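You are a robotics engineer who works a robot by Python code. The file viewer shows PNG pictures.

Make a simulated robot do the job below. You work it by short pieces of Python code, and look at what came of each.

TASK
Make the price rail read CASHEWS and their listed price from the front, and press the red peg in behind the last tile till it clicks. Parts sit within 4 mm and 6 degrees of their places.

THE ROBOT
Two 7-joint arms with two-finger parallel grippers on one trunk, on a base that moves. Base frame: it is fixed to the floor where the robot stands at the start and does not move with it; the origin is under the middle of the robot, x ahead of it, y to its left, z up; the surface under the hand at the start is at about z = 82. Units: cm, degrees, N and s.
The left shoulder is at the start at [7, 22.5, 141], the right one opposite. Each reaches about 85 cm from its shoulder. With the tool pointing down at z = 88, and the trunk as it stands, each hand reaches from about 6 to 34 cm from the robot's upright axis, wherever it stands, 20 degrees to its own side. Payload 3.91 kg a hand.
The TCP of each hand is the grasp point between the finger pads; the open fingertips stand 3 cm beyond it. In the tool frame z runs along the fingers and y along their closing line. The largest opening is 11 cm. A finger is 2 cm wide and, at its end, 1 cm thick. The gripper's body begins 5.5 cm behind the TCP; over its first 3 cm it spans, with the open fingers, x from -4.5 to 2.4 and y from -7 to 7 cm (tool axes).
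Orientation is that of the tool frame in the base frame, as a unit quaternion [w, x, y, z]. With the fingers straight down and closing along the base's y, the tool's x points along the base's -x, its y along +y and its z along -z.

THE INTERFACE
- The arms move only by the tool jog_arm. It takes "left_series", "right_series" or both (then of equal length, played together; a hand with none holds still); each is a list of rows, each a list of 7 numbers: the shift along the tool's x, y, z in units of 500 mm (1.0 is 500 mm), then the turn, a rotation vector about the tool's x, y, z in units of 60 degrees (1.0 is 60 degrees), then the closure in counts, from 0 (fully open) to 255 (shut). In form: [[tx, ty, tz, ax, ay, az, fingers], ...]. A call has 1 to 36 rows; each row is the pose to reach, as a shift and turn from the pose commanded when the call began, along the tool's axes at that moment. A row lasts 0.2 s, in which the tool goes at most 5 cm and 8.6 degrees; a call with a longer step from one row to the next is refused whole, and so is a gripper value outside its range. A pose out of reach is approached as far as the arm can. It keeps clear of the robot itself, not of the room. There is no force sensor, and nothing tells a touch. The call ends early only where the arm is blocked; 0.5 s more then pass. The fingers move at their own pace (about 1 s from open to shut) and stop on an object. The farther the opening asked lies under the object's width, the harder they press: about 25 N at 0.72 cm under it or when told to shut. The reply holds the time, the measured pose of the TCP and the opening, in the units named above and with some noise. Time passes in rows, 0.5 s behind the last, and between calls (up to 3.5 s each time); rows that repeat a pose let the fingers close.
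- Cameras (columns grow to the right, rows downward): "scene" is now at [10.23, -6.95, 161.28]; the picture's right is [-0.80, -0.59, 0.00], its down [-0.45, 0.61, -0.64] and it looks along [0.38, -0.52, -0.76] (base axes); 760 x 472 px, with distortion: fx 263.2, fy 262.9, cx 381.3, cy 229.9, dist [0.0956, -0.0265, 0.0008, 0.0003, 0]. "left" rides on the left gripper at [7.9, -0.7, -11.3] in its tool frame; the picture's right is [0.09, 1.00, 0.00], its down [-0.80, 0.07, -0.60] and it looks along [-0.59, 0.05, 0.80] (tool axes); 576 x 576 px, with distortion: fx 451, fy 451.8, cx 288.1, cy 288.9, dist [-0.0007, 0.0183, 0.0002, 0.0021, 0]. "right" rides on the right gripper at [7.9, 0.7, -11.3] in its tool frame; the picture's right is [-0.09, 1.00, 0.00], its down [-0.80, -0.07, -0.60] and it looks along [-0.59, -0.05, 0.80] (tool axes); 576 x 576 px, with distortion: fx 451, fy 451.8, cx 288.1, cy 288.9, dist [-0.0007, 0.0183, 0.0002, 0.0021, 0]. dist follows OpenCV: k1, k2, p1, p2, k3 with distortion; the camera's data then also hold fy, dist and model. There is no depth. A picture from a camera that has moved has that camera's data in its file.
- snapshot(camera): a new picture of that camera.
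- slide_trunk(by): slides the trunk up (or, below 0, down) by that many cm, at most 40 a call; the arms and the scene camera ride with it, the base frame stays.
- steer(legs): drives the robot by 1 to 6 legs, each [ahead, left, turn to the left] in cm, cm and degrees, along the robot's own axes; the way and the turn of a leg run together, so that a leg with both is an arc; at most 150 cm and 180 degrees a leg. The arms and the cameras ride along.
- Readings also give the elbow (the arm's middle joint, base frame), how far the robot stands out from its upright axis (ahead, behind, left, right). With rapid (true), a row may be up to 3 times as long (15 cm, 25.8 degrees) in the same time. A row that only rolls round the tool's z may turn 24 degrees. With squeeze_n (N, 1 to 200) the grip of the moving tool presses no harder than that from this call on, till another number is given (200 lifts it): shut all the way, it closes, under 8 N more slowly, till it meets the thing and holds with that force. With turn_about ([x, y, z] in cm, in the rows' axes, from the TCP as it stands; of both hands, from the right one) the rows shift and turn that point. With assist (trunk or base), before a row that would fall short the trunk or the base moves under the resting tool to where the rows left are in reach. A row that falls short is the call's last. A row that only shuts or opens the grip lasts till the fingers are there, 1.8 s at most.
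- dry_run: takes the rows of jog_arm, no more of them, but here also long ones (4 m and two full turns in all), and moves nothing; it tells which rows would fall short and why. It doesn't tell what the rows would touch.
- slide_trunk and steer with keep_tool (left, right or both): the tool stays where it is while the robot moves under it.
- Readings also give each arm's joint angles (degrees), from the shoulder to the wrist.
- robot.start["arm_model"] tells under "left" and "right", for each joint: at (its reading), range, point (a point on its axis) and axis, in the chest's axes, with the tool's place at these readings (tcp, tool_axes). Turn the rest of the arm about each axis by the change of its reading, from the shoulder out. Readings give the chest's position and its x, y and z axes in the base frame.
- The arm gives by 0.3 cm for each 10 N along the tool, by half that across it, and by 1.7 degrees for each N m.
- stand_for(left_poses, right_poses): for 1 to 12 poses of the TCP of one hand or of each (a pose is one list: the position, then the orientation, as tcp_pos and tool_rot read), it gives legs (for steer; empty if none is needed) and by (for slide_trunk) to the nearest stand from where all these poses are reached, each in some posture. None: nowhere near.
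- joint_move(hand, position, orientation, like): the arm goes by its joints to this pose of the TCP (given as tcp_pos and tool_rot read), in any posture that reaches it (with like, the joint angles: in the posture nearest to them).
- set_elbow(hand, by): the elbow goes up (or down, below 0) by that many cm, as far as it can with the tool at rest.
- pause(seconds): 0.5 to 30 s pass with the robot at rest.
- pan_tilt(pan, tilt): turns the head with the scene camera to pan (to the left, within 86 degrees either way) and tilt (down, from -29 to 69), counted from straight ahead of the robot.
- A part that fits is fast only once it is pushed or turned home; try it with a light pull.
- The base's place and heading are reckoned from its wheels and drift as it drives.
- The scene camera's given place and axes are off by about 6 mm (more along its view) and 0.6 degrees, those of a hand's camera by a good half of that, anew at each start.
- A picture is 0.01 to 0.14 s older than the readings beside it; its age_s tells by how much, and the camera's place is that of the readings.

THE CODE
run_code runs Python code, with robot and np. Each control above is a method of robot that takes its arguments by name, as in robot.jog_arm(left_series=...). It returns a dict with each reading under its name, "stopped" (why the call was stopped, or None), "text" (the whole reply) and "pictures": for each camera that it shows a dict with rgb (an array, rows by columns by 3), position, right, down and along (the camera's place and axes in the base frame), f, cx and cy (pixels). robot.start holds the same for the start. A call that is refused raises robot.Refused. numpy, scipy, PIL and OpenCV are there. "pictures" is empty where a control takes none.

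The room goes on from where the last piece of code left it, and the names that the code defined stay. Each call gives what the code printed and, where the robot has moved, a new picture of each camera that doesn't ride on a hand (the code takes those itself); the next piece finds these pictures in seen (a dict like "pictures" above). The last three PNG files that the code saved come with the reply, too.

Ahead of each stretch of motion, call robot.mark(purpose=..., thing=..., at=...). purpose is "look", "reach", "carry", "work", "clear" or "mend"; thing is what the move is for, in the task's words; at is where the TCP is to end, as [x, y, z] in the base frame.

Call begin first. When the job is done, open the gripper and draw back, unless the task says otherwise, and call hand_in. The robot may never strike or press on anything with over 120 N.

Request:
begin()

```text
The code runs in /workdir/runs/start0.
t: 0.0
left_tcp_pos: [36.84, -6.96, 105.48]
left_tool_rot: [-0.001, 0.0, 1.0, 0.001]
left_width: 11.0
left_joint angles: [9.4, -6.5, -46.3, 102.4, 6.0, -113.5, 41.1]
left_elbow: [13.16, 18.11, 111.99]
right_tcp_pos: [34.34, -50.89, 113.64]
right_tool_rot: [-0.002, -0.001, 1.0, 0.001]
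right_width: 11.01
right_joint angles: [25.7, 102.5, -36.8, 106.6, -76.6, 7.7, 101.0]
right_elbow: [6.2, -51.98, 146.76]
trunk travel left (down, up): [-90.5, 3.5]
robot x, y, heading: [-0.13, -0.32, 0.1]
stands out: [42.2, 26.5, 28.2, 58.6]
chest position: [0.36, -0.31, 140.99]
chest axes: [[1.0, 0.0, -0.0026], [0.0, 1.0, 0.0026], [0.0026, -0.0026, 1.0]]
head pan, tilt: [-53.5, 49.6]
at 0 s; pictures: scene
```

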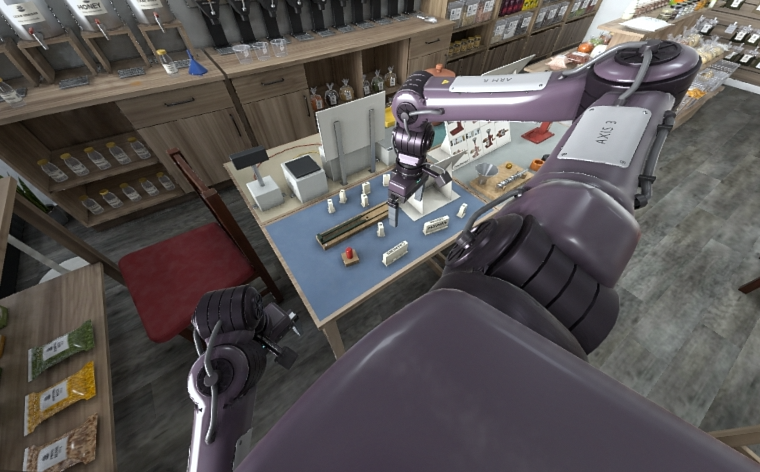

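```python
import numpy as np, cv2, json
from PIL import Image
print(robot.start.keys())
print(robot.start['arm_model'])
def save(p,name,scale=1,crop=None):
    im=p['rgb'] if isinstance(p,dict) else p
    if crop: im=im[crop[1]:crop[3],crop[0]:crop[2]]
    if scale!=1: im=cv2.resize(im,None,fx=scale,fy=scale,interpolation=cv2.INTER_CUBIC)
    Image.fromarray(im).save(name)
s=robot.snapshot(camera='scene'); print(s['text'])
sc0=s['pictures']['scene']
print({k:v for k,v in sc0.items() if k!='rgb'})
save(sc0,'sc.png',4,(280,110,560,330))
l=robot.snapshot(camera='left'); r=robot.snapshot(camera='right')
L0=l['pictures']['left']; R0=r['pictures']['right']
save(L0,'l.png',1.5); save(R0,'r.png',2)
print({k:v for k,v in R0.items() if k!='rgb'})
```

```text
dict_keys(['stopped', 'text', 't', 'left_tcp_pos', 'left_tool_rot', 'left_width', 'left_joint angles', 'left_elbow', 'right_tcp_pos', 'right_tool_rot', 'right_width', 'right_joint angles', 'right_elbow', 'trunk travel left (down, up)', 'robot x, y, heading', 'stands out', 'chest position', 'chest axes', 'head pan, tilt', 'pictures', 'arm_model'])
{'left': {'at': [9.43, -6.46, -46.25, 102.4, 5.97, -113.55, 41.07], 'range': [[-66.0, 170.0], [-23.0, 147.0], [-147.0, 147.0], [2.0, 144.0], [-84.0, 84.0], [-115.0, 115.0], [-172.0, 172.0]], 'point': [[6.64, 15.87, -0.01], [6.64, 22.87, -0.02], [8.13, 21.83, -8.84], [12.94, 17.98, -29.01], [31.14, -1.81, -19.36], [36.31, -6.32, -16.33], [36.33, -6.34, -21.83]], 'axis': [[0.0, -1.0, 0.0026], [0.9861, 0.0004, 0.1664], [-0.1653, 0.1151, 0.9795], [-0.7253, -0.6872, -0.0416], [-0.3049, 0.2664, 0.9144], [-0.6571, -0.7538, 0.0005], [-0.0041, 0.0042, 1.0]], 'slides': [False, False, False, False, False, False, False], 'tcp': [36.39, -6.4, -35.33], 'tool_axes': [[-1.0, 0.0002, -0.0041], [0.0002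, 1.0, -0.0042], [0.0041, -0.0042, -1.0]]}, 'right': {'at': [25.68, 102.49, -36.8, 106.63, -76.61, 7.67, 101.05], 'range': [[-66.0, 170.0], [-23.0, 147.0], [-147.0, 147.0], [2.0, 144.0], [-84.0, 84.0], [-115.0, 115.0], [-172.0, 172.0]], 'point': [[6.64, -15.13, 0.08], [6.64, -22.13, 0.09], [5.79, -30.91, 1.87], [5.77, -51.66, 5.66], [33.55, -49.2, -0.52], [33.77, -50.21, -7.95], [33.79, -50.24, -13.45]], 'axis': [[0.0, -1.0, 0.0026], [-0.9001, -0.0011, -0.4356], [-0.0942, -0.9758, 0.1972], [0.1987, 0.1757, 0.9642], [0.1889, -0.9722, 0.1382], [0.9816, 0.1912, 0.0031], [0.0039, -0.0041, -1.0]], 'slides': [False, False, False, False, False, False, False], 'tcp': [33.85, -50.29, -26.95], 'tool_axes': [[-1.0, 0.0005, -0.0039], [0.0005, 1.0, -0.0041], [0.0039, -0.0041, -1.0]]}}
taken
{'position': array([ 10.23,  -6.95, 161.28]), 'right': array([-8.043e-01, -5.942e-01,  5.000e-04]), 'down': array([-0.4544,  0.6146, -0.6448]), 'along': array([ 0.3828, -0.5189, -0.7643]), 'f': 263.2, 'cx': 381.3, 'cy': 229.9, 'fy': 262.9, 'dist': array([ 0.0956, -0.0265,  0.0008,  0.0003,  0.    ]), 'model': 'radial', 'age_s': 0.038}
{'position': array([ 26.6 , -50.19, 124.95]), 'right': array([0.0887, 0.9961, 0.0018]), 'down': array([ 0.8026, -0.0725,  0.5922]), 'along': array([ 0.5899, -0.0511, -0.8059]), 'f': 451.0, 'cx': 288.1, 'cy': 288.9, 'fy': 451.8, 'dist': array([-0.0007,  0.0183,  0.0002,  0.0021,  0.    ]), 'model': 'radial', 'age_s': 0.033}
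at 0 s; pictures: sc.png, l.png, r.png
```

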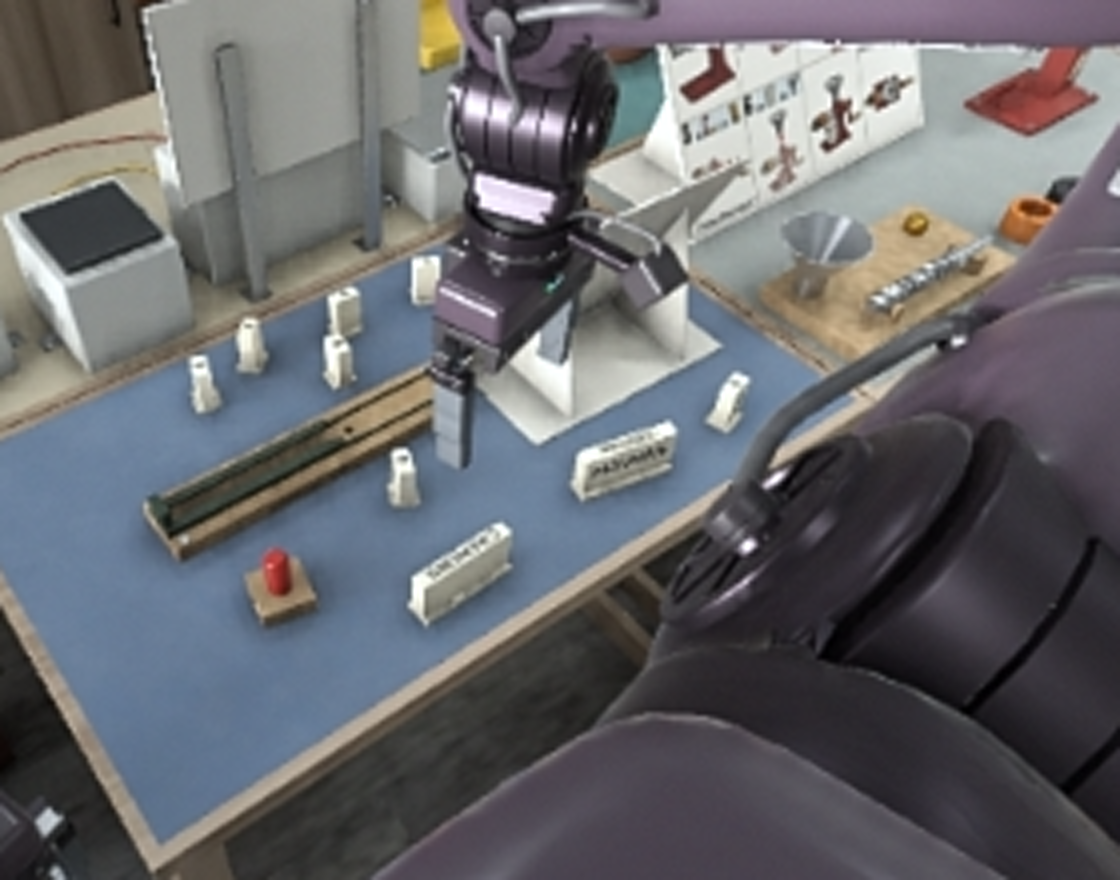

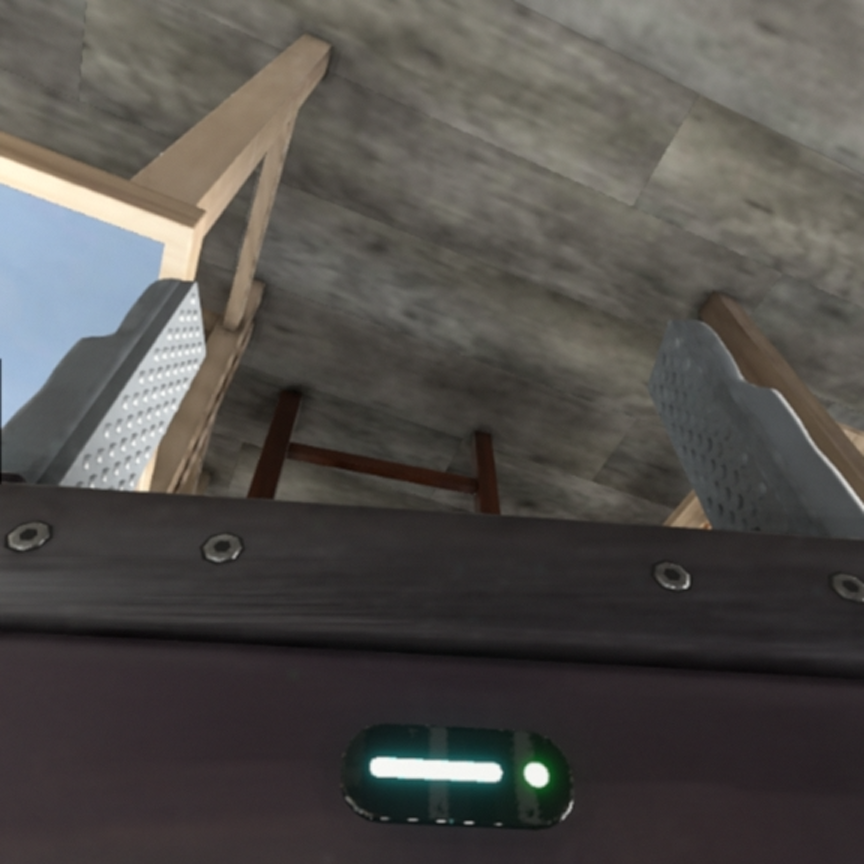

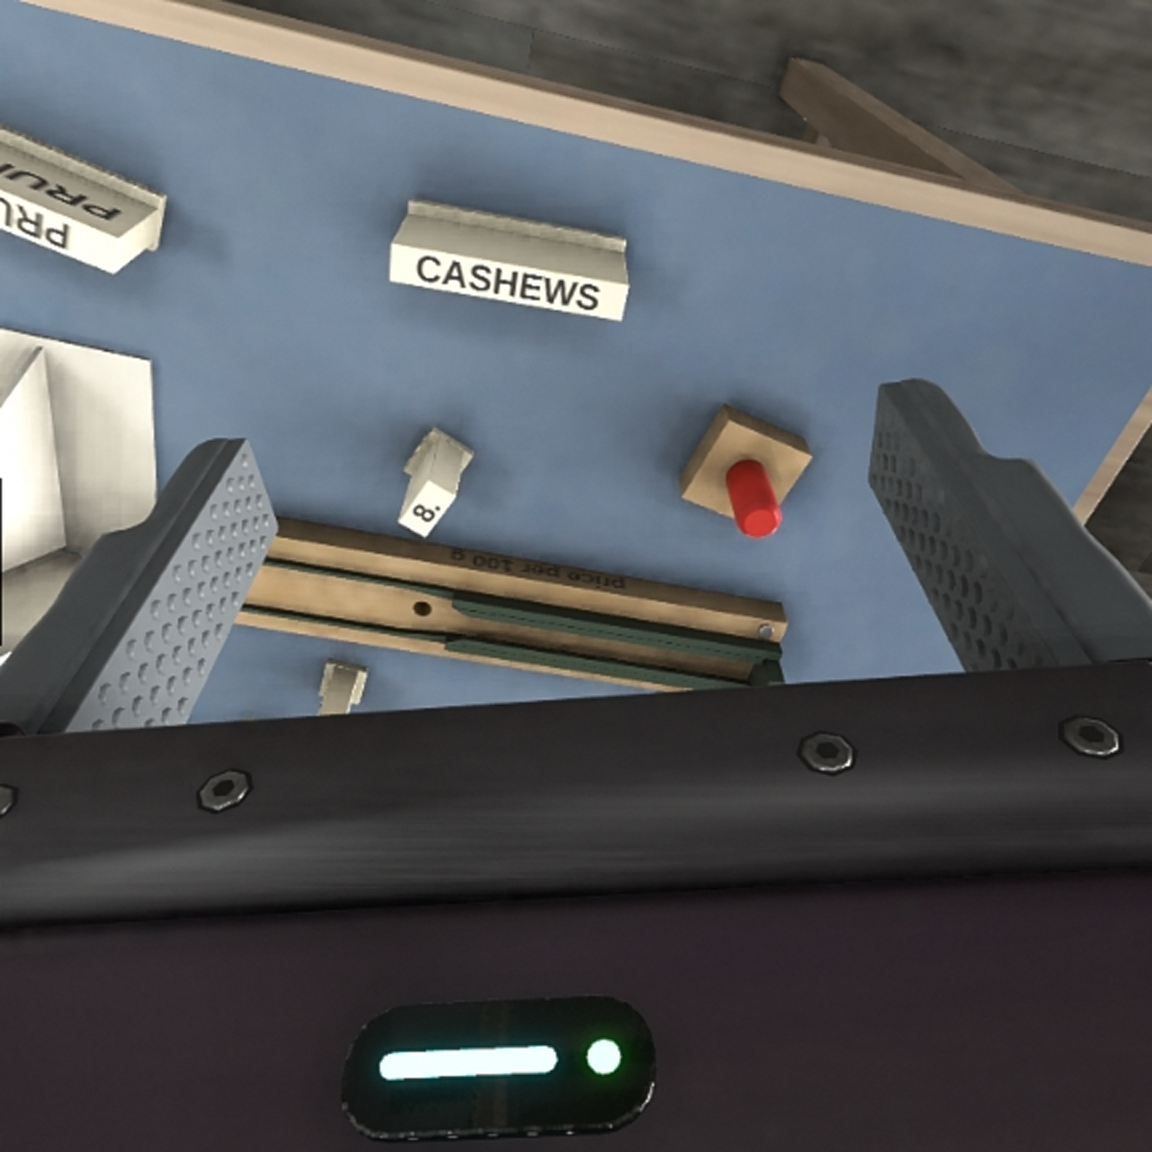

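```python
from scipy.spatial.transform import Rotation as Rot
np.set_printoptions(precision=2,suppress=True,linewidth=160)
def K(p): return np.array([[p['f'],0,p['cx']],[0,p.get('fy',p['f']),p['cy']],[0,0,1.]])
def Rc(p): return np.array([p['right'],p['down'],p['along']]).T
def ray(p,u,v):
    n=cv2.undistortPoints(np.array([[[u,v]]],float),K(p),np.array(p['dist'],float))[0,0]
    d=Rc(p)@np.array([n[0],n[1],1.]); return d/np.linalg.norm(d)
def hit(p,u,v,z):
    d=ray(p,u,v); o=np.array(p['position']); return o+d*(z-o[2])/d[2]
def proj(p,X):
    X=np.atleast_2d(np.array(X,float)); Xc=(X-np.array(p['position']))@Rc(p)
    uv,_=cv2.projectPoints(Xc.reshape(-1,1,3),np.zeros(3),np.zeros(3),K(p),np.array(p['dist'],float))
    return uv.reshape(-1,2)
def tri(obs):
    A=np.zeros((3,3));b=np.zeros(3)
    for p,u,v in obs:
        d=ray(p,u,v);M=np.eye(3)-np.outer(d,d);A+=M;b+=M@np.array(p['position'])
    X=np.linalg.solve(A,b)
    res=[np.linalg.norm(np.cross(ray(p,u,v),X-np.array(p['position']))) for p,u,v in obs]
    return X,np.array(res)
def S(u,v): return (sc0,280+(u+.5)/4-.5,110+(v+.5)/4-.5)
def Rr(u,v): return (R0,(u+.5)/2-.5,(v+.5)/2-.5)
print('peg top',tri([S(276,556),Rr(760,520)]))
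print('hole',tri([S(348,430),Rr(422,608)]))
print('screw',tri([S(184,540),Rr(765,631)]))
print('8 top',tri([S(402,455),Rr(427,511)]))
for n,(u,v) in dict(corner=(160,868),c2=(870,395),c3=(0,435),c4=(0,600),c5=(640,215),t1=(200,362),t2=(248,325),t3=(343,295),t4=(336,342),t5=(425,262),t6=(738,380),stand1=(540,442),stand2=(720,345),stand3=(480,390)).items():
    print(n,hit(*S(u,v),82),hit(*S(u,v),86))
save(sc0,'sc.png',7,(380,110,520,240))
save(sc0,'sc2.png',2)
```

```text
peg top (array([ 51.03, -43.34,  87.87]), array([0.01, 0.01]))
hole (array([ 58.37, -62.06,  83.1 ]), array([0.16, 0.16]))
screw (array([ 61.64, -41.98,  83.48]), array([0.16, 0.16]))
8 top (array([ 49.59, -59.6 ,  87.12]), array([0.05, 0.05]))
corner [ 42.32 -19.65  82.  ] [ 40.71 -19.01  86.  ]
c2 [ 18.21 -98.84  82.  ] [ 17.81 -94.2   86.  ]
c3 [ 86.57 -41.29  82.  ] [ 82.72 -39.55  86.  ]
c4 [ 70.76 -28.2   82.  ] [ 67.71 -27.13  86.  ]
c5 [  52.36 -112.63   82.  ] [  50.24 -107.3    86.  ]
t1 [ 78.   -61.06  82.  ] [ 74.58 -58.33  86.  ]
t2 [ 77.87 -68.64  82.  ] [ 74.46 -65.53  86.  ]
t3 [ 72.57 -79.04  82.  ] [ 69.42 -75.4   86.  ]
t4 [ 68.21 -72.34  82.  ] [ 65.29 -69.04  86.  ]
t5 [ 68.48 -89.54  82.  ] [ 65.54 -85.38  86.  ]
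t6 [ 30.03 -92.99  82.  ] [ 29.03 -88.65  86.  ]
stand1 [ 42.14 -73.01  82.  ] [ 40.53 -69.67  86.  ]
stand2 [ 33.97 -96.87  82.  ] [ 32.77 -92.33  86.  ]
stand3 [ 51.21 -75.59  82.  ] [ 49.14 -72.13  86.  ]
at 0 s; pictures: sc.png, sc2.png
```

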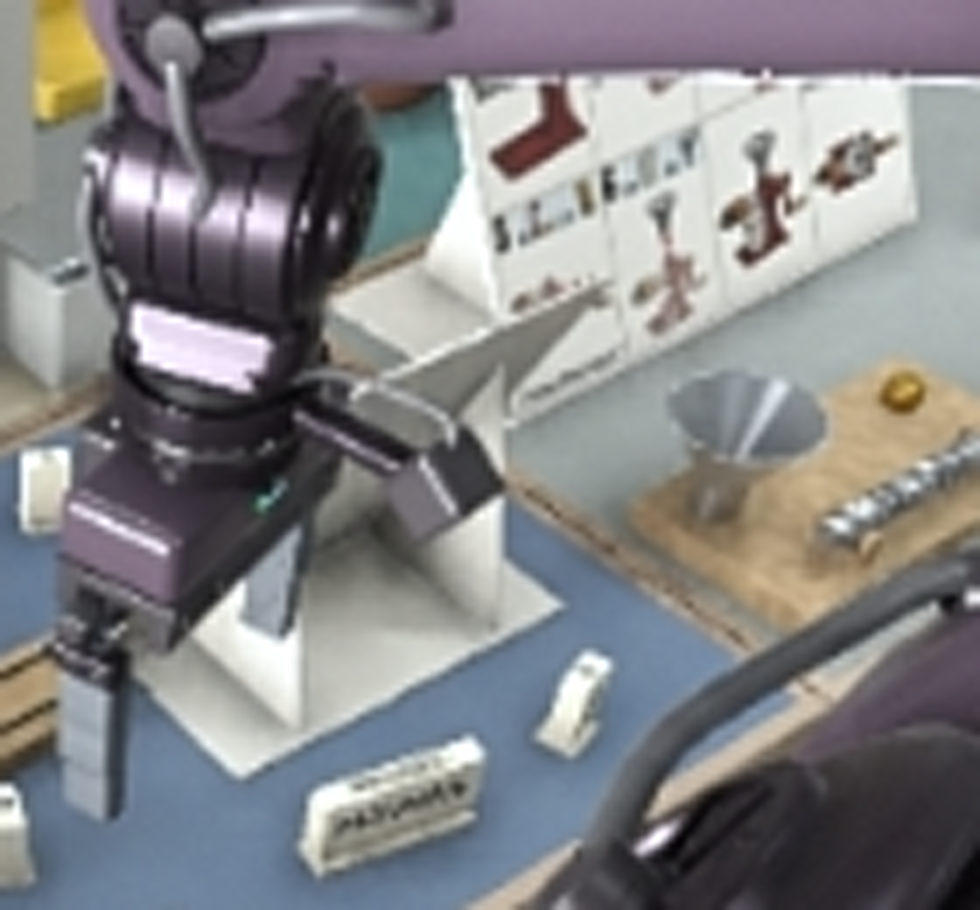

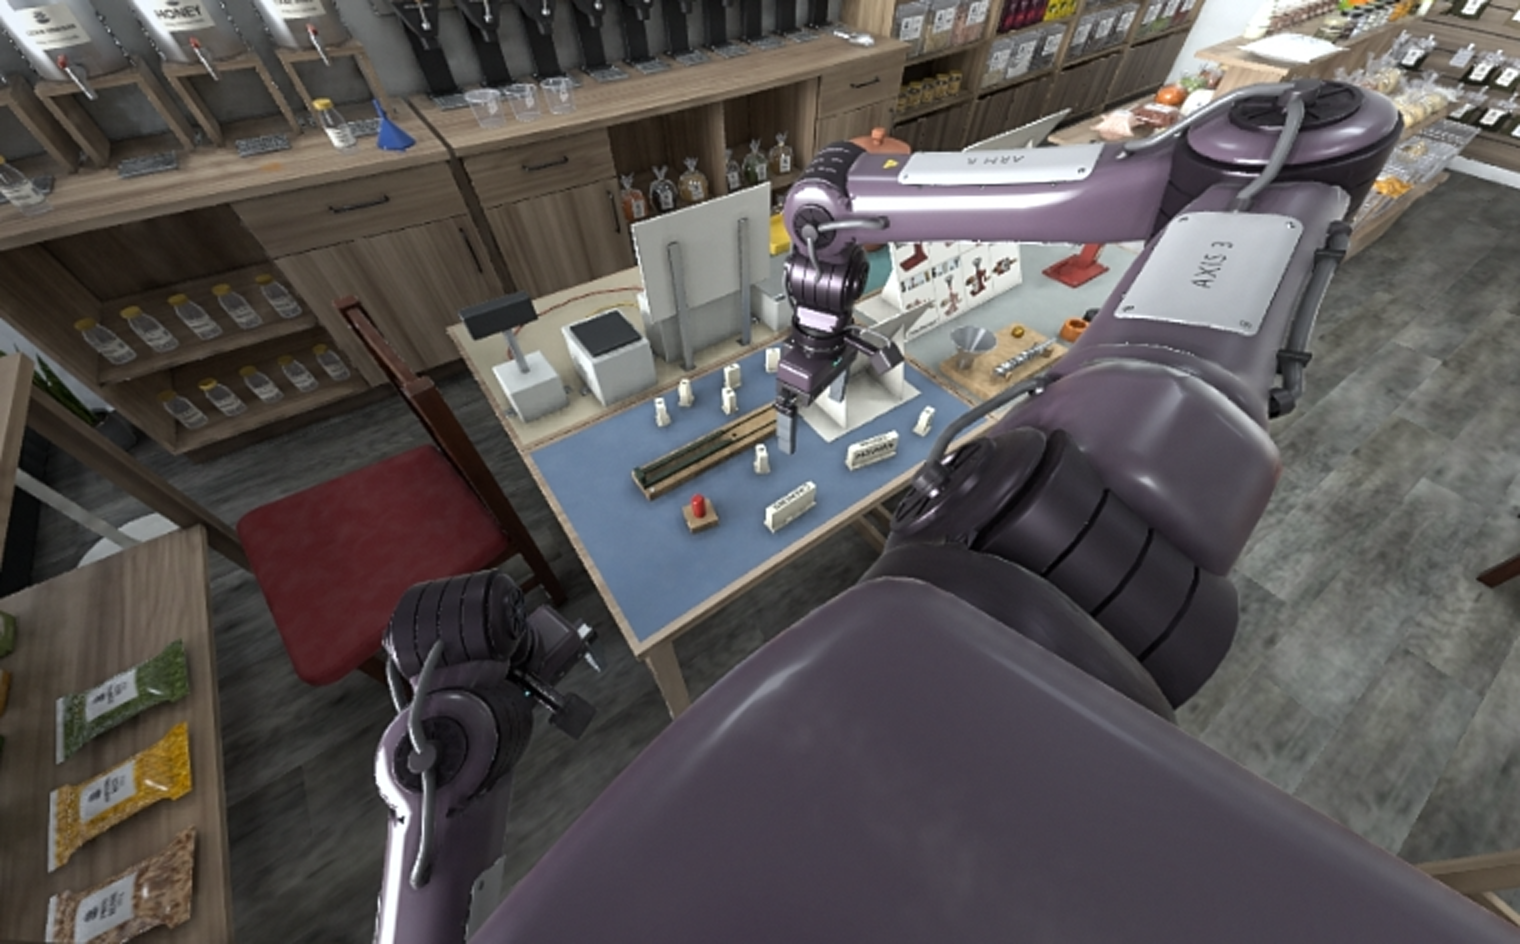

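```python
def H2(u,v,z): return hit(*Rr(u,v),z)
print('cashews top',[H2(u,v,87.0) for u,v in [(392,243),(628,281),(622,320),(391,280)]])
print('cashews foot',[H2(u,v,82.0) for u,v in [(409,200),(627,238)]])
print('8 top',[H2(u,v,87.0) for u,v in [(420,478),(455,495),(427,537),(398,521)]])
print('8 foot',[H2(u,v,82.0) for u,v in [(434,427),(473,452),(404,468)]])
print('rail front bottom',[H2(u,v,82.0) for u,v in [(280,516),(782,602)]])
print('table edge',[H2(u,v,82.0) for u,v in [(100,22),(1140,262)]])
save(R0,'r1.png',5,(180,190,420,360))
save(R0,'r2.png',6,(180,85,330,180))
AM=robot.start['arm_model']
def fk(side,q,full=False):
    m=AM[side]; T=np.eye(4); pts=[]; axs=[]
    for i in range(7):
        a=np.array(m['axis'][i]);a=a/np.linalg.norm(a);p=np.array(m['point'][i])
        pts.append(T[:3,:3]@p+T[:3,3]); axs.append(T[:3,:3]@a)
        R=Rot.from_rotvec(a*np.radians(q[i]-m['at'][i])).as_matrix()
        Ti=np.eye(4);Ti[:3,:3]=R;Ti[:3,3]=p-R@p;T=T@Ti
    pos=T[:3,:3]@np.array(m['tcp'])+T[:3,3]; R=T[:3,:3]@np.array(m['tool_axes']).T
    return (pos,R,np.array(pts),np.array(axs)) if full else (pos,R)
def Rdown(yaw):  # yaw 0: start orientation
    return Rot.from_euler('z',yaw,degrees=True).as_matrix()@np.diag([-1.,1,-1])
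def quat(R):
    q=Rot.from_matrix(R).as_quat(); return [float(q[3]),float(q[0]),float(q[1]),float(q[2])]
def Rq(q): return Rot.from_quat([q[1],q[2],q[3],q[0]]).as_matrix()
poses=[[41,-54,88]+quat(Rdown(80)),[74.6,-58.3,88]+quat(Rdown(80)),[65.5,-85.4,88]+quat(Rdown(80)),[61,-47,89]+quat(Rdown(80)),[55,-72,89]+quat(Rdown(80))]
try:
    r=robot.stand_for(right_poses=poses); print(r['text'])
except Exception as e: print(e)
try:
    r=robot.stand_for(left_poses=poses); print(r['text'])
except Exception as e: print(e)
```

```text
cashews top [array([ 36.72, -58.65,  87.  ]), array([ 39.15, -49.08,  87.  ]), array([ 40.8 , -49.43,  87.  ]), array([ 38.21, -59.  ,  87.  ])]
cashews foot [array([ 36.26, -58.6 ,  82.  ]), array([ 38.82, -48.88,  82.  ])]
8 top [array([ 47.72, -59.6 ,  87.  ]), array([ 48.82, -58.08,  87.  ]), array([ 51.12, -59.9 ,  87.  ]), array([ 50.05, -61.17,  87.  ])]
8 foot [array([ 47.54, -59.52,  82.  ]), array([ 49.19, -57.71,  82.  ]), array([ 49.81, -61.59,  82.  ])]
rail front bottom [array([ 52.21, -69.17,  82.  ]), array([ 60.91, -40.76,  82.  ])]
table edge [array([ 28.48, -69.72,  82.  ]), array([ 42.14, -25.08,  82.  ])]
legs: [[15.0, -37.5, 0.0], [0.0, 0.0, 15.0]]
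by: -10.0
legs: [[30.0, -60.0, 0.0], [0.0, 0.0, -30.0]]
by: -10.0
at 0 s; pictures: scene, r1.png, r2.png
```

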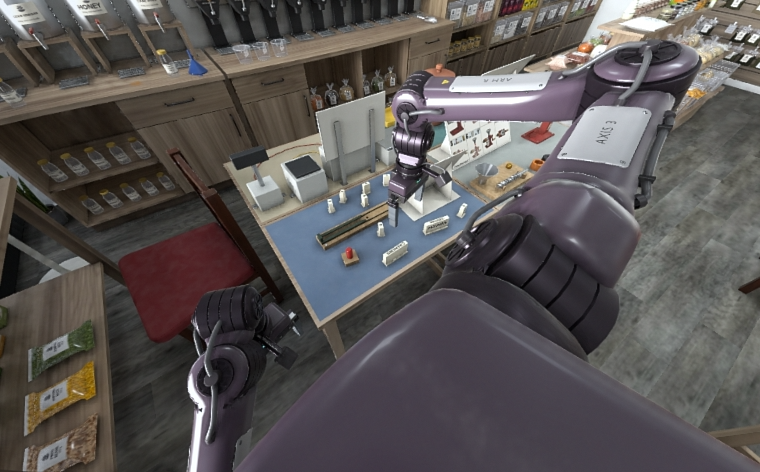

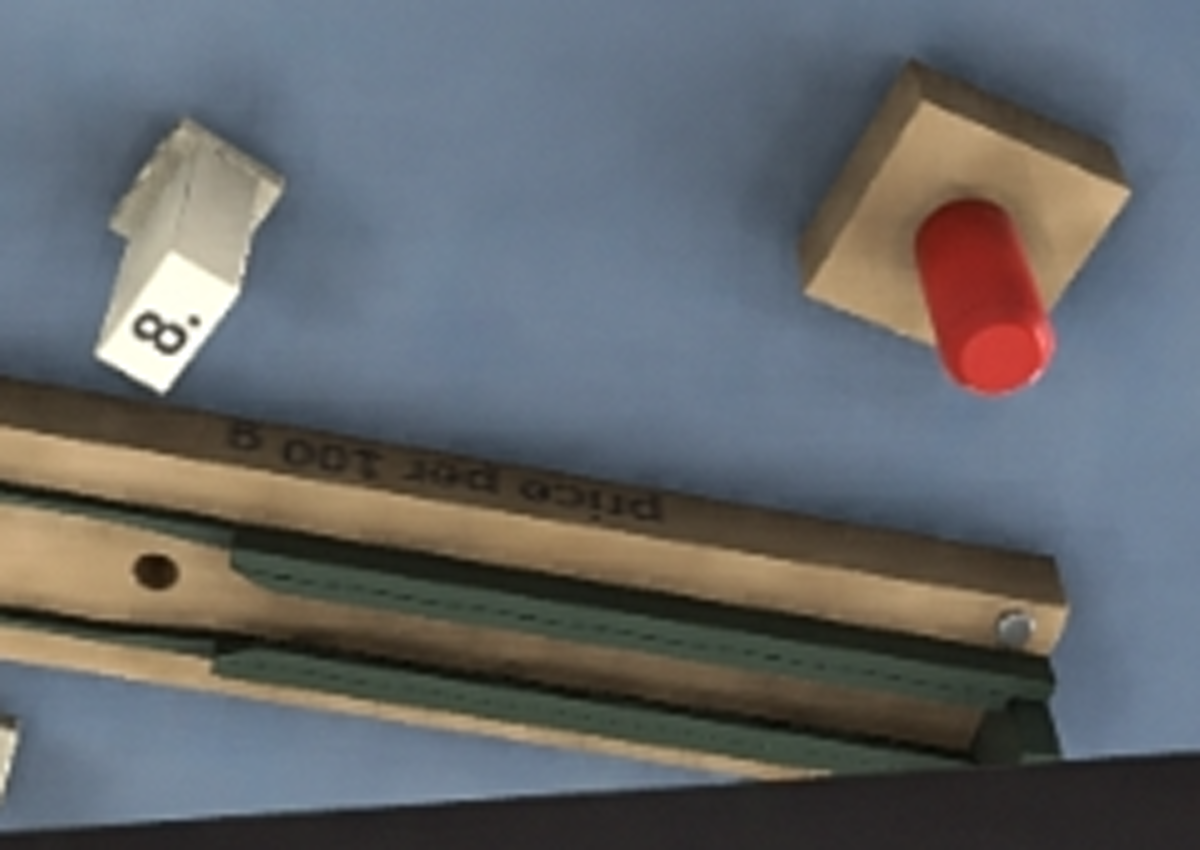

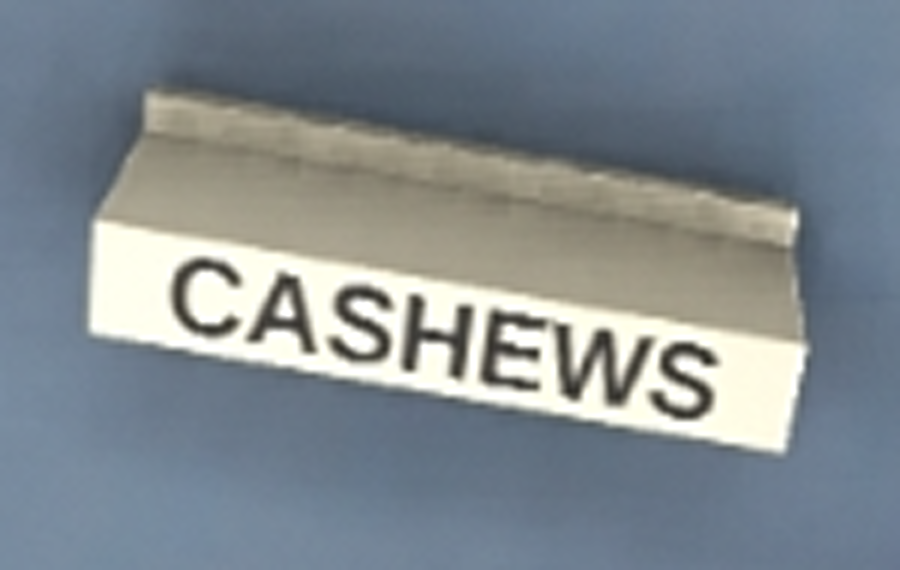

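```python
from scipy.optimize import least_squares
TH=np.radians(-17.0)
A_=np.array([np.cos(TH),np.sin(TH),0]); B_=np.array([np.sin(TH),-np.cos(TH),0]); O_=np.array([43.3,-21.3,0])
def T2B(a,b,z): return O_+a*A_+b*B_+np.array([0,0,z])
def B2T(X):
    X=np.array(X)-O_; return np.array([X@A_,X@B_,X[...,2]]).T
print('corner R0',B2T(H2(1085,520,82)),B2T(H2(1150,395,82)),B2T(H2(1140,262,82)))
print('stand base',B2T(H2(152,360,82)),B2T(H2(157,485,82)),B2T(H2(5,330,82)),B2T(hit(*S(720,345),82)),B2T(hit(*S(540,442),82)))
print('hole',B2T(H2(422,608,83.5)),'rail',B2T(H2(280,516,82)),B2T(H2(782,602,82)))
for n,(u,v) in dict(t1=(200,362),t2=(248,325),t3=(343,295),t4=(336,342),t5=(425,262),t6=(738,380),t8=(402,455),peg=(276,556),cash=(465,550)).items():
    print(n,B2T(hit(*S(u,v),87)))
def ik(side,pos,R,q0,wreg=0.02):
    rng=np.array(AM[side]['range']); q0=np.clip(q0,rng[:,0]+3.01,rng[:,1]-3.01)
    def f(q):
        p,Rr_=fk(side,q)
        return np.r_[p-pos,20*Rot.from_matrix(Rr_@R.T).as_rotvec(),wreg*0.1*(q-q0)[:6]]
    s=least_squares(f,q0,bounds=(rng[:,0]+3,rng[:,1]-3))
    return s.x,np.linalg.norm(s.fun[:6])
qR=np.array(AM['right']['at'])
def test(a0,b0,th,dz,targets,verbose=True):
    P=T2B(a0,b0,141+dz); Rb=Rot.from_euler('z',th-17,degrees=True).as_matrix(); out=[]
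    for n,(a,b,z,yaw) in targets.items():
        q0=qR.copy(); q0[6]=np.clip(101-(yaw-th),-165,165)
        q,e=ik('right',Rb.T@(T2B(a,b,z)-P),Rb.T@Rdown(yaw-17),q0)
        el=B2T(Rb@fk('right',q,True)[2][3]+P)
        out.append(e)
        if verbose: print('  ',n,round(e,2),q.round(0),el.round(0))
    return out
tg=dict(look=(32,55,108,180),cash=(6,32,87,92),load=(27,40,89,270),stop=(27,20,89,270),t1=(40,26,87,180),t2=(42,33,87,180),t5=(40,54,87,180),t6=(6,68,87,180),peg=(14,18,88,180))
for st in [(-32,20,30,-15),(-30,25,20,-20),(-30,25,35,-20),(-28,30,0,-25)]:
    print(st); test(*st,tg)
```

```text
corner R0 [13.5 -1.2 82. ] [ 5.94 -0.38 82.  ] [-0.01  3.95 82.  ]
stand base [14.44 49.6  82.  ] [21.86 49.82 82.  ] [14.33 56.53 82.  ] [13.17 74.99 82.  ] [14.01 49.79 82.  ]
hole [26.22 34.56 83.5 ] rail [22.51 43.17 82.  ] [22.53 13.46 82.  ]
t1 [39.72 25.86 87.  ]
t2 [41.68 32.69 87.  ]
t3 [39.78 43.46 87.  ]
t4 [34.04 38.66 87.  ]
t5 [39.   53.99 87.  ]
t6 [ 5.49 67.61 87.  ]
t8 [17.35 34.86 87.  ]
peg [14.41 19.09 87.  ]
cash [ 5.13 32.69 87.  ]
(-32, 20, 30, -15)
   look 0.0 [-15. 119.  -9.  76. -72.  33. -67.] [  3.  56. 139.]
   cash 0.0 [ 19.  81. -47. 131. -74. -25.  71.] [  2.  60. 121.]
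   load 0.0 [  39.   76.  -49.   89.  -81.  -11. -142.] [  5.  57. 120.]
   stop 0.0 [  73.   49.  -84.   81.  -81.  -10. -120.] [ 13.  44. 120.]
   t1 0.01 [ 70.  33. -64.  26. -81. -20. -73.] [ 14.  36. 118.]
   t2 0.01 [ 67.  35. -38.  13. -77. -40. -95.] [ 14.  38. 118.]
   t5 0.01 [  58.   52.  -13.    9.  -71.  -51. -126.] [ 11.  48. 118.]
   t6 0.0 [  34.  122. -100.  104.  -26.   13.  -72.] [ -9.  63. 138.]
   peg 0.0 [ 68.  52. -86. 108. -81. -16.  -7.] [ 12.  46. 119.]
(-30, 25, 20, -20)
   look 0.0 [-28. 138.   5.  82. -63.  45. -52.] [  2.  58. 140.]
   cash 0.0 [ 81.  57. -98. 131. -81. -14.  92.] [  9.  60. 118.]
   load 0.0 [  87.   59.  -96.   91.  -81.   -2. -128.] [  8.  61. 120.]
   stop 0.0 [  88.   27.  -98.   73.  -81.    1. -113.] [ 14.  45. 120.]
   t1 0.02 [  88.    9. -125.   24.  -72.   31.  -49.] [ 13.  36. 119.]
   t2 0.02 [  88.   15. -130.   24.  -69.   35.  -54.] [ 14.  39. 119.]
   t5 0.01 [ 82.  44. -92.  30. -81.   4. -84.] [ 12.  54. 118.]
   t6 0.0 [ 31. 123. -76. 119. -43.   7. -67.] [-14.  71. 134.]
   peg 0.0 [ 86.  29. -98. 100. -81.  -5.   1.] [ 14.  46. 119.]
(-30, 25, 35, -20)
   look 0.0 [  6. 121. -19.  86. -81.  32. -63.] [  3.  60. 136.]
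   cash 0.26 [ 58.  81. -79. 141. -81. -18.  91.] [ 10.  60. 118.]
   load 0.02 [  69.   86.  -79.  103.  -81.   -3. -128.] [  9.  61. 120.]
   stop 0.0 [  87.   53.  -97.   91.  -81.   -2. -107.] [ 17.  46. 120.]
   t1 0.0 [ 82.  46. -91.  53. -81.  -0. -48.] [ 18.  43. 118.]
   t2 0.01 [ 81.  52. -90.  50. -81.   0. -57.] [ 17.  46. 118.]
   t5 0.01 [ 68.  75. -75.  51. -81.   0. -79.] [ 12.  57. 118.]
   t6 0.0 [  46.  138. -103.  118.  -37.   10.  -75.] [-12.  66. 136.]
   peg 0.0 [-59. 144.  37. 119. -49.   7.  18.] [ 16.  40. 133.]
(-28, 30, 0, -25)
   look 0.01 [ 129.   17. -140.   58.  -81.   50.  -61.] [  2.  59. 133.]
   cash 0.0 [ 94.  19. -99. 117. -81.   0.  95.] [  8.  60. 118.]
   load 0.0 [  97.   20. -104.   74.  -81.   10. -126.] [  7.  61. 119.]
   stop 0.09 [  96.  -20. -111.   36.  -80.   23. -123.] [  6.  40. 118.]
   t1 3.55 [  94.  -20. -144.   23.  -53.   49.  -27.] [  6.  41. 116.]
   t2 0.62 [  77.  -16.   -4.    7.   -0.  -83. -163.] [  7.  44. 111.]
   t5 0.46 [  93.    3. -144.   21.  -66.   50.  -62.] [  9.  52. 116.]
   t6 0.0 [-14. 108.  -2. 124. -67.   5. -53.] [-17.  81. 124.]
   peg 0.0 [  95.   -9. -100.   76.  -81.    8.   -5.] [  8.  46. 119.]
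at 0 s; pictures: none, as the robot has not moved
```

```python
def S7(u,v): return (sc0,380+(u+.5)/7-.5,110+(v+.5)/7-.5)
def hitT(p,u,v,axis,val):
    d=ray(p,u,v);o=np.array(p['position']); n=[A_,B_][axis]
    t=(val-(o-O_)@n)/(d@n); return B2T(o+t*d)
print('card top right',hitT(*S7(615,280),1,75),hitT(*S7(615,280),0,14))
print('card top mid',hitT(*S7(365,385),0,14),hitT(*S7(365,385),0,16))
print('support top',hitT(*S7(503,365),0,14.5),hitT(*S7(503,625),0,14.5))
for n,(u,v) in dict(br=(740,440),br2=(712,432),chair=(742,290),shelfc=(100,265),shelf2=(112,465),chairseat=(160,340),chairback=(175,150),chairback2=(210,192)).items():
    print(n,[hit(sc0,u,v,z) for z in (0,45,75,95)])
print('board',hitT(sc0,317,112,0,56),hitT(sc0,385,92,0,56))
print('next board',hitT(sc0,535,55,0,35),hitT(sc0,483,76,0,35), B2T(hit(sc0,452,172,82)),B2T(hit(sc0,511,141,82)))
print(T2B(-30,22,0))
test(-30,22,30,-13,tg)
test(-30,22,30,0,dict(l1=(27,55,116,190),l2=(28,52,114,205)))
```

```text
card top right [ 16.    75.   103.43] [ 14.    71.95 105.66]
card top mid [ 14.    54.08 107.05] [ 16.    56.42 104.87]
support top [ 14.5   65.08 103.16] [14.5  71.59 81.14]
br [array([-114.93, -112.92,    0.  ]), array([-80.01, -83.35,  45.  ]), array([-56.73, -63.64,  75.  ]), array([-41.21, -50.5 ,  95.  ])]
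br2 [array([-104.41, -109.05,    0.  ]), array([-72.42, -80.57,  45.  ]), array([-51.1 , -61.57,  75.  ]), array([-36.88, -48.91,  95.  ])]
chair [array([-120.14, -211.48,    0.  ]), array([ -83.76, -154.41,   45.  ]), array([ -59.51, -116.37,   75.  ]), array([-43.35, -91.  ,  95.  ])]
shelfc [array([226.05,  21.96,   0.  ]), array([165.83,  13.89,  45.  ]), array([125.69,   8.52,  75.  ]), array([98.92,  4.93, 95.  ])]
shelf2 [array([105.79,  61.17,   0.  ]), array([79.13, 42.16, 45.  ]), array([61.35, 29.49, 75.  ]), array([49.5 , 21.05, 95.  ])]
chairseat [array([143.48,  24.02,   0.  ]), array([106.3 ,  15.38,  45.  ]), array([81.51,  9.62, 75.  ]), array([64.99,  5.78, 95.  ])]
chairback [array([321.66, -77.67,   0.  ]), array([234.76, -57.94,  45.  ]), array([176.83, -44.79,  75.  ]), array([138.21, -36.01,  95.  ])]
chairback2 [array([237.93, -62.15,   0.  ]), array([174.4 , -46.74,  45.  ]), array([132.04, -36.48,  75.  ]), array([103.81, -29.63,  95.  ])]
board [ 56.    34.64 113.77] [ 56.    65.93 113.04]
next board [ 35.   133.26 117.45] [ 35.    99.52 117.21] [26.91 84.55 82.  ] [ 26.61 127.87  82.  ]
[  8.18 -33.57   0.  ]
   look 0.0 [ -8. 114.  -9.  83. -75.  25. -64.] [  4.  60. 139.]
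   cash 0.0 [ 20.  74. -51. 130. -76. -31.  74.] [  5.  60. 119.]
   load 0.0 [  33.   74.  -45.   92.  -80.  -14. -139.] [  7.  59. 121.]
   stop 0.0 [  67.   47.  -80.   82.  -81.  -14. -118.] [ 15.  45. 120.]
   t1 0.01 [ 66.  35. -63.  34. -80. -21. -67.] [ 15.  39. 118.]
   t2 0.01 [ 66.  39. -62.  28. -79. -19. -77.] [ 15.  41. 119.]
   t5 0.01 [ 58.  58. -57.  27. -77. -11. -97.] [ 12.  52. 120.]
   t6 0.0 [  29.  120. -101.  108.  -20.    9.  -69.] [ -6.  65. 140.]
   peg 0.0 [ 64.  48. -84. 106. -81. -20.  -4.] [ 14.  46. 119.]
   l1 0.0 [ 26. 105. -38.  95. -78.  13. -72.] [  0.  64. 148.]
   l2 0.0 [ 22.  98. -31.  94. -81.   7. -84.] [  2.  63. 145.]
at 0 s; pictures: none, as the robot has not moved
```

```python
robot.mark(purpose="look",thing="price list",at=[53.0,-75.0,113.6])
r=robot.steer(legs=[[4.5,-34.0,13.0]]); print(r['text']); last=r
R1=robot.snapshot(camera='right')['pictures']['right']; save(R1,'r.png',2)
sc1=robot.snapshot(camera='scene')['pictures']['scene']; save(sc1,'sc2.png',2)
print(B2T(r['right_tcp_pos']),B2T(r['left_tcp_pos']))
```

```text
t: 3.6
left_tcp_pos: [45.95, -32.24, 105.45]
left_tool_rot: [-0.001, -0.113, 0.994, 0.0]
left_width: 11.0
left_joint angles: [12.5, -4.1, -50.7, 102.0, 17.6, -114.1, 34.3]
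left_elbow: [18.83, -12.22, 111.97]
right_tcp_pos: [53.23, -75.63, 113.77]
right_tool_rot: [-0.001, -0.111, 0.994, 0.0]
right_width: 11.01
right_joint angles: [25.7, 102.5, -36.7, 106.7, -76.7, 7.7, 101.2]
right_elbow: [25.73, -83.26, 146.71]
trunk travel left (down, up): [-90.5, 3.5]
robot x, y, heading: [8.37, -33.75, 12.7]
stands out: [42.1, 26.5, 28.6, 58.5]
chest position: [8.79, -33.93, 140.98]
chest axes: [[0.9749, 0.2225, -0.0023], [-0.2224, 0.9749, 0.0014], [0.0026, -0.0009, 1.0]]
head pan, tilt: [-53.5, 49.6]
[ 25.38  49.05 113.77] [  5.73   9.69 105.45]
at 4 s; pictures: scene, r.png, sc2.png
```

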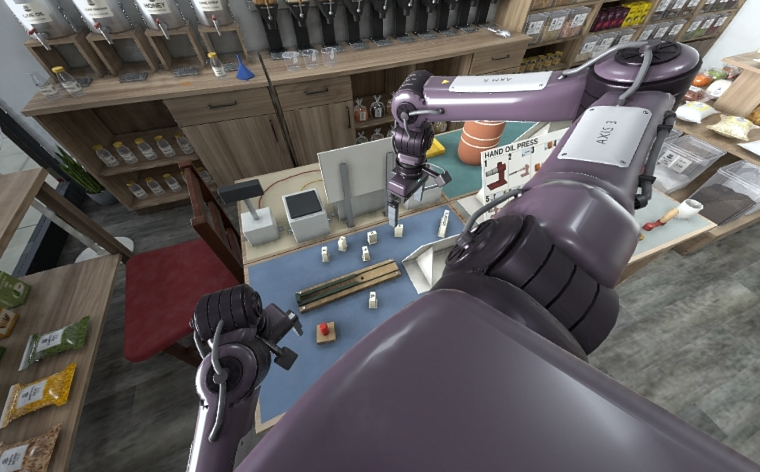

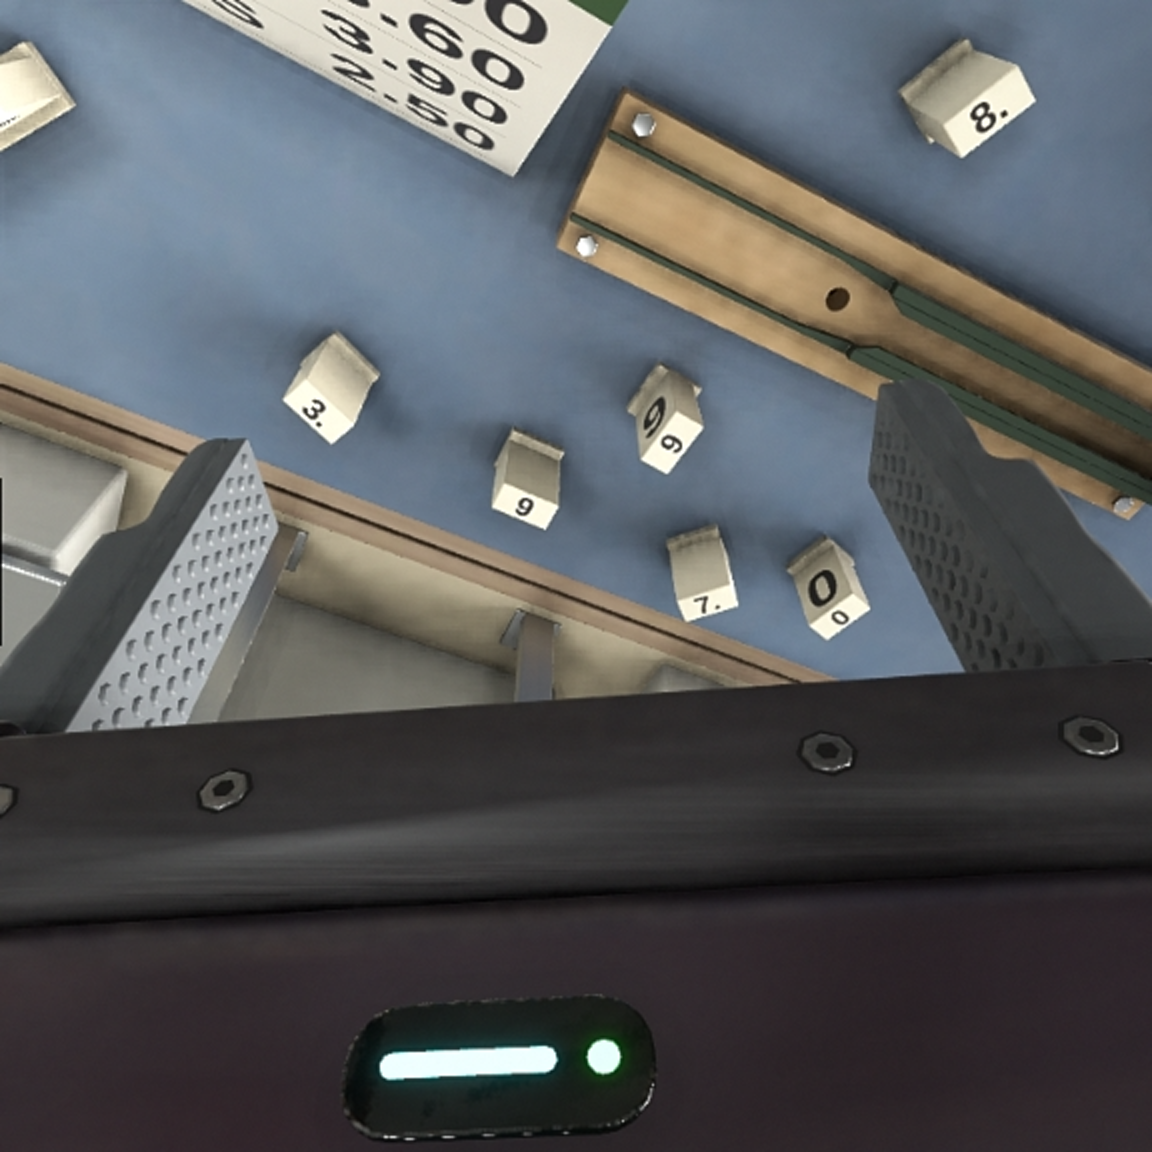

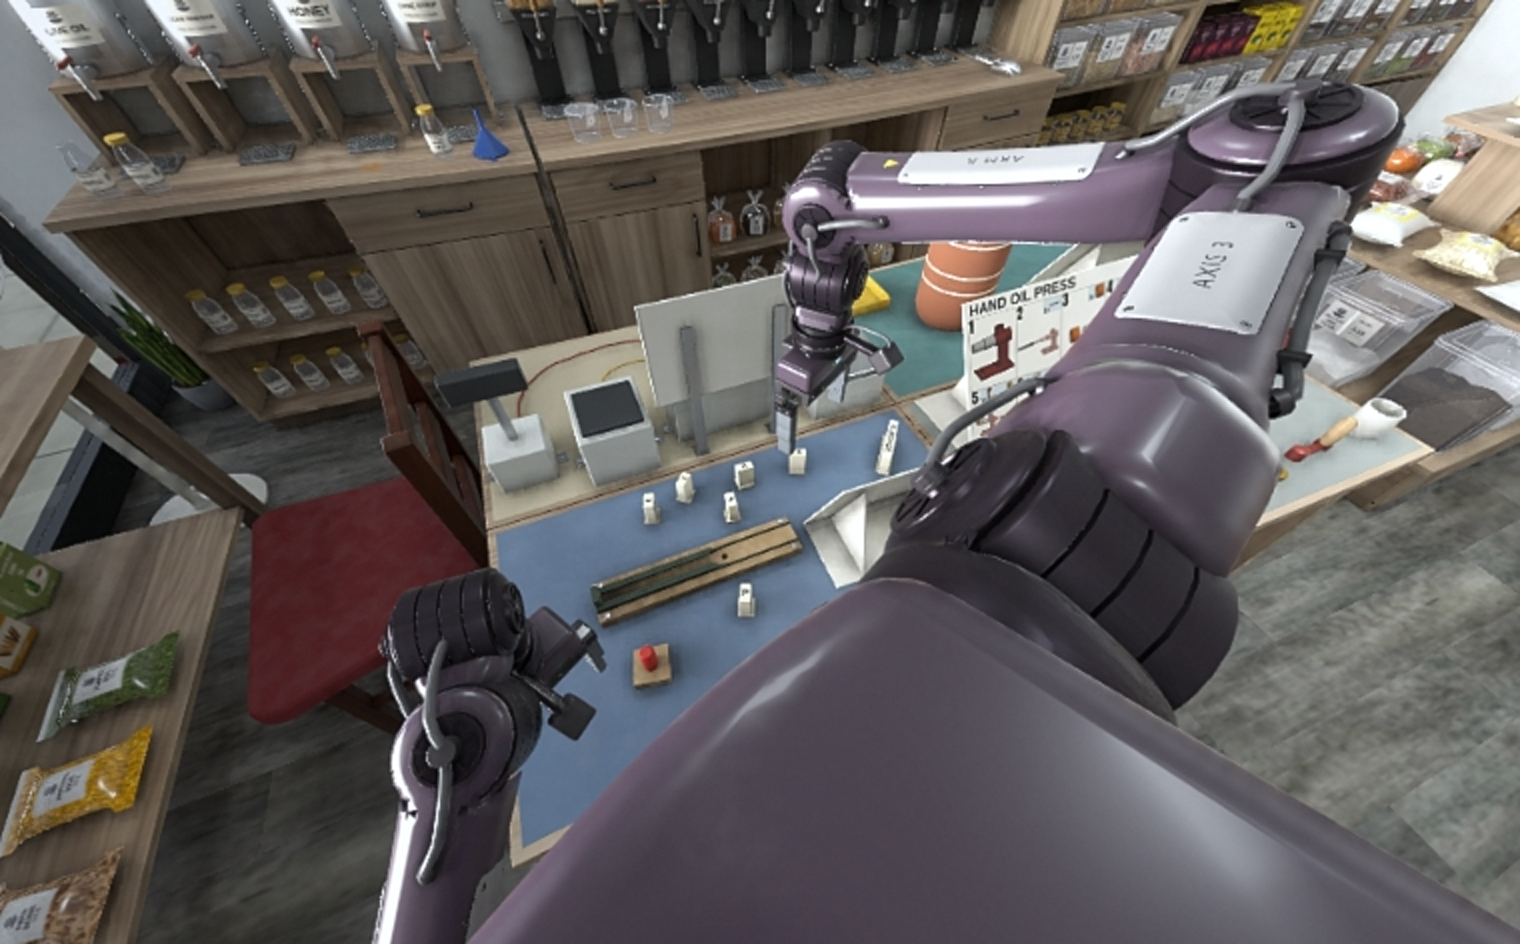

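```python
def P2(p,u,v): return (p,(u+.5)/2-.5,(v+.5)/2-.5)
print('card corner',B2T(hit(*P2(R1,513,176),82.2)),B2T(hit(*P2(R1,185,0),82.2)),hitT(*P2(R1,625,0),1,50))
for n,(u,v) in dict(hole=(838,298),c1=(625,92),c2=(557,243),s1=(643,125),s2=(586,246),s3=(1125,505)).items(): print(n,B2T(hit(*P2(R1,u,v),83.5)))
print('hole tri',B2T(tri([P2(R1,838,298),Rr(422,608)])[0]),tri([P2(R1,838,298),Rr(422,608)])[1])
def tool(r,side='right'): return np.array(r[side+'_tcp_pos']),Rq(r[side+'_tool_rot'])
p_,R_=tool(r)
CAMp=R_.T@(R1['position']-p_); CAMR=R_.T@Rc(R1); print(CAMp,CAMR)
def virt(pos,R):
    d=dict(R1); d['position']=pos+R@CAMp; M=R@CAMR; d['right'],d['down'],d['along']=M.T; return d
def RT(yaw,tilt=0): # yaw in table frame, tilt about tool y
    return Rdown(yaw-17)@Rot.from_euler('y',tilt,degrees=True).as_matrix()
card=[T2B(25,50,82),T2B(25,75,82),T2B(15.5,50,104),T2B(15.5,75,104)]
for pose in [(27,55,116,190,0),(27,56,116,200,0),(26,56,114,200,0),(25,54,116,200,0),(26,58,116,185,0)]:
    print(pose,proj(virt(T2B(*pose[:3]),RT(*pose[3:])),card).round(0).tolist())
save(R1,'r1.png',5,(130,150,450,330))
save(R1,'r2.png',5,(260,10,576,270))
```

```text
card corner [27.91 50.88 82.2 ] [27.37 65.29 82.2 ] [19.54 50.   92.41]
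hole [26.23 35.15 83.5 ]
c1 [22.74 47.97 83.5 ]
c2 [29.39 48.05 83.5 ]
s1 [23.52 46.74 83.5 ]
s2 [28.97 46.81 83.5 ]
s3 [29.26 14.7  83.5 ]
hole tri [26.47 34.74 82.97] [0.21 0.21]
[  7.9    0.83 -11.27] [[-0.09 -0.8  -0.59]
 [ 1.   -0.07 -0.05]
 [ 0.   -0.6   0.8 ]]
(27, 55, 116, 190, 0) [[232.0, 81.0], [494.0, 105.0], [196.0, 310.0], [561.0, 334.0]]
(27, 56, 116, 200, 0) [[218.0, 67.0], [466.0, 138.0], [151.0, 292.0], [498.0, 363.0]]
(26, 56, 114, 200, 0) [[217.0, 60.0], [477.0, 134.0], [144.0, 299.0], [517.0, 374.0]]
(25, 54, 116, 200, 0) [[244.0, 50.0], [494.0, 123.0], [185.0, 274.0], [538.0, 349.0]]
(26, 58, 116, 185, 0) [[200.0, 75.0], [472.0, 74.0], [165.0, 303.0], [546.0, 303.0]]
at 4 s; pictures: r1.png, r2.png
```

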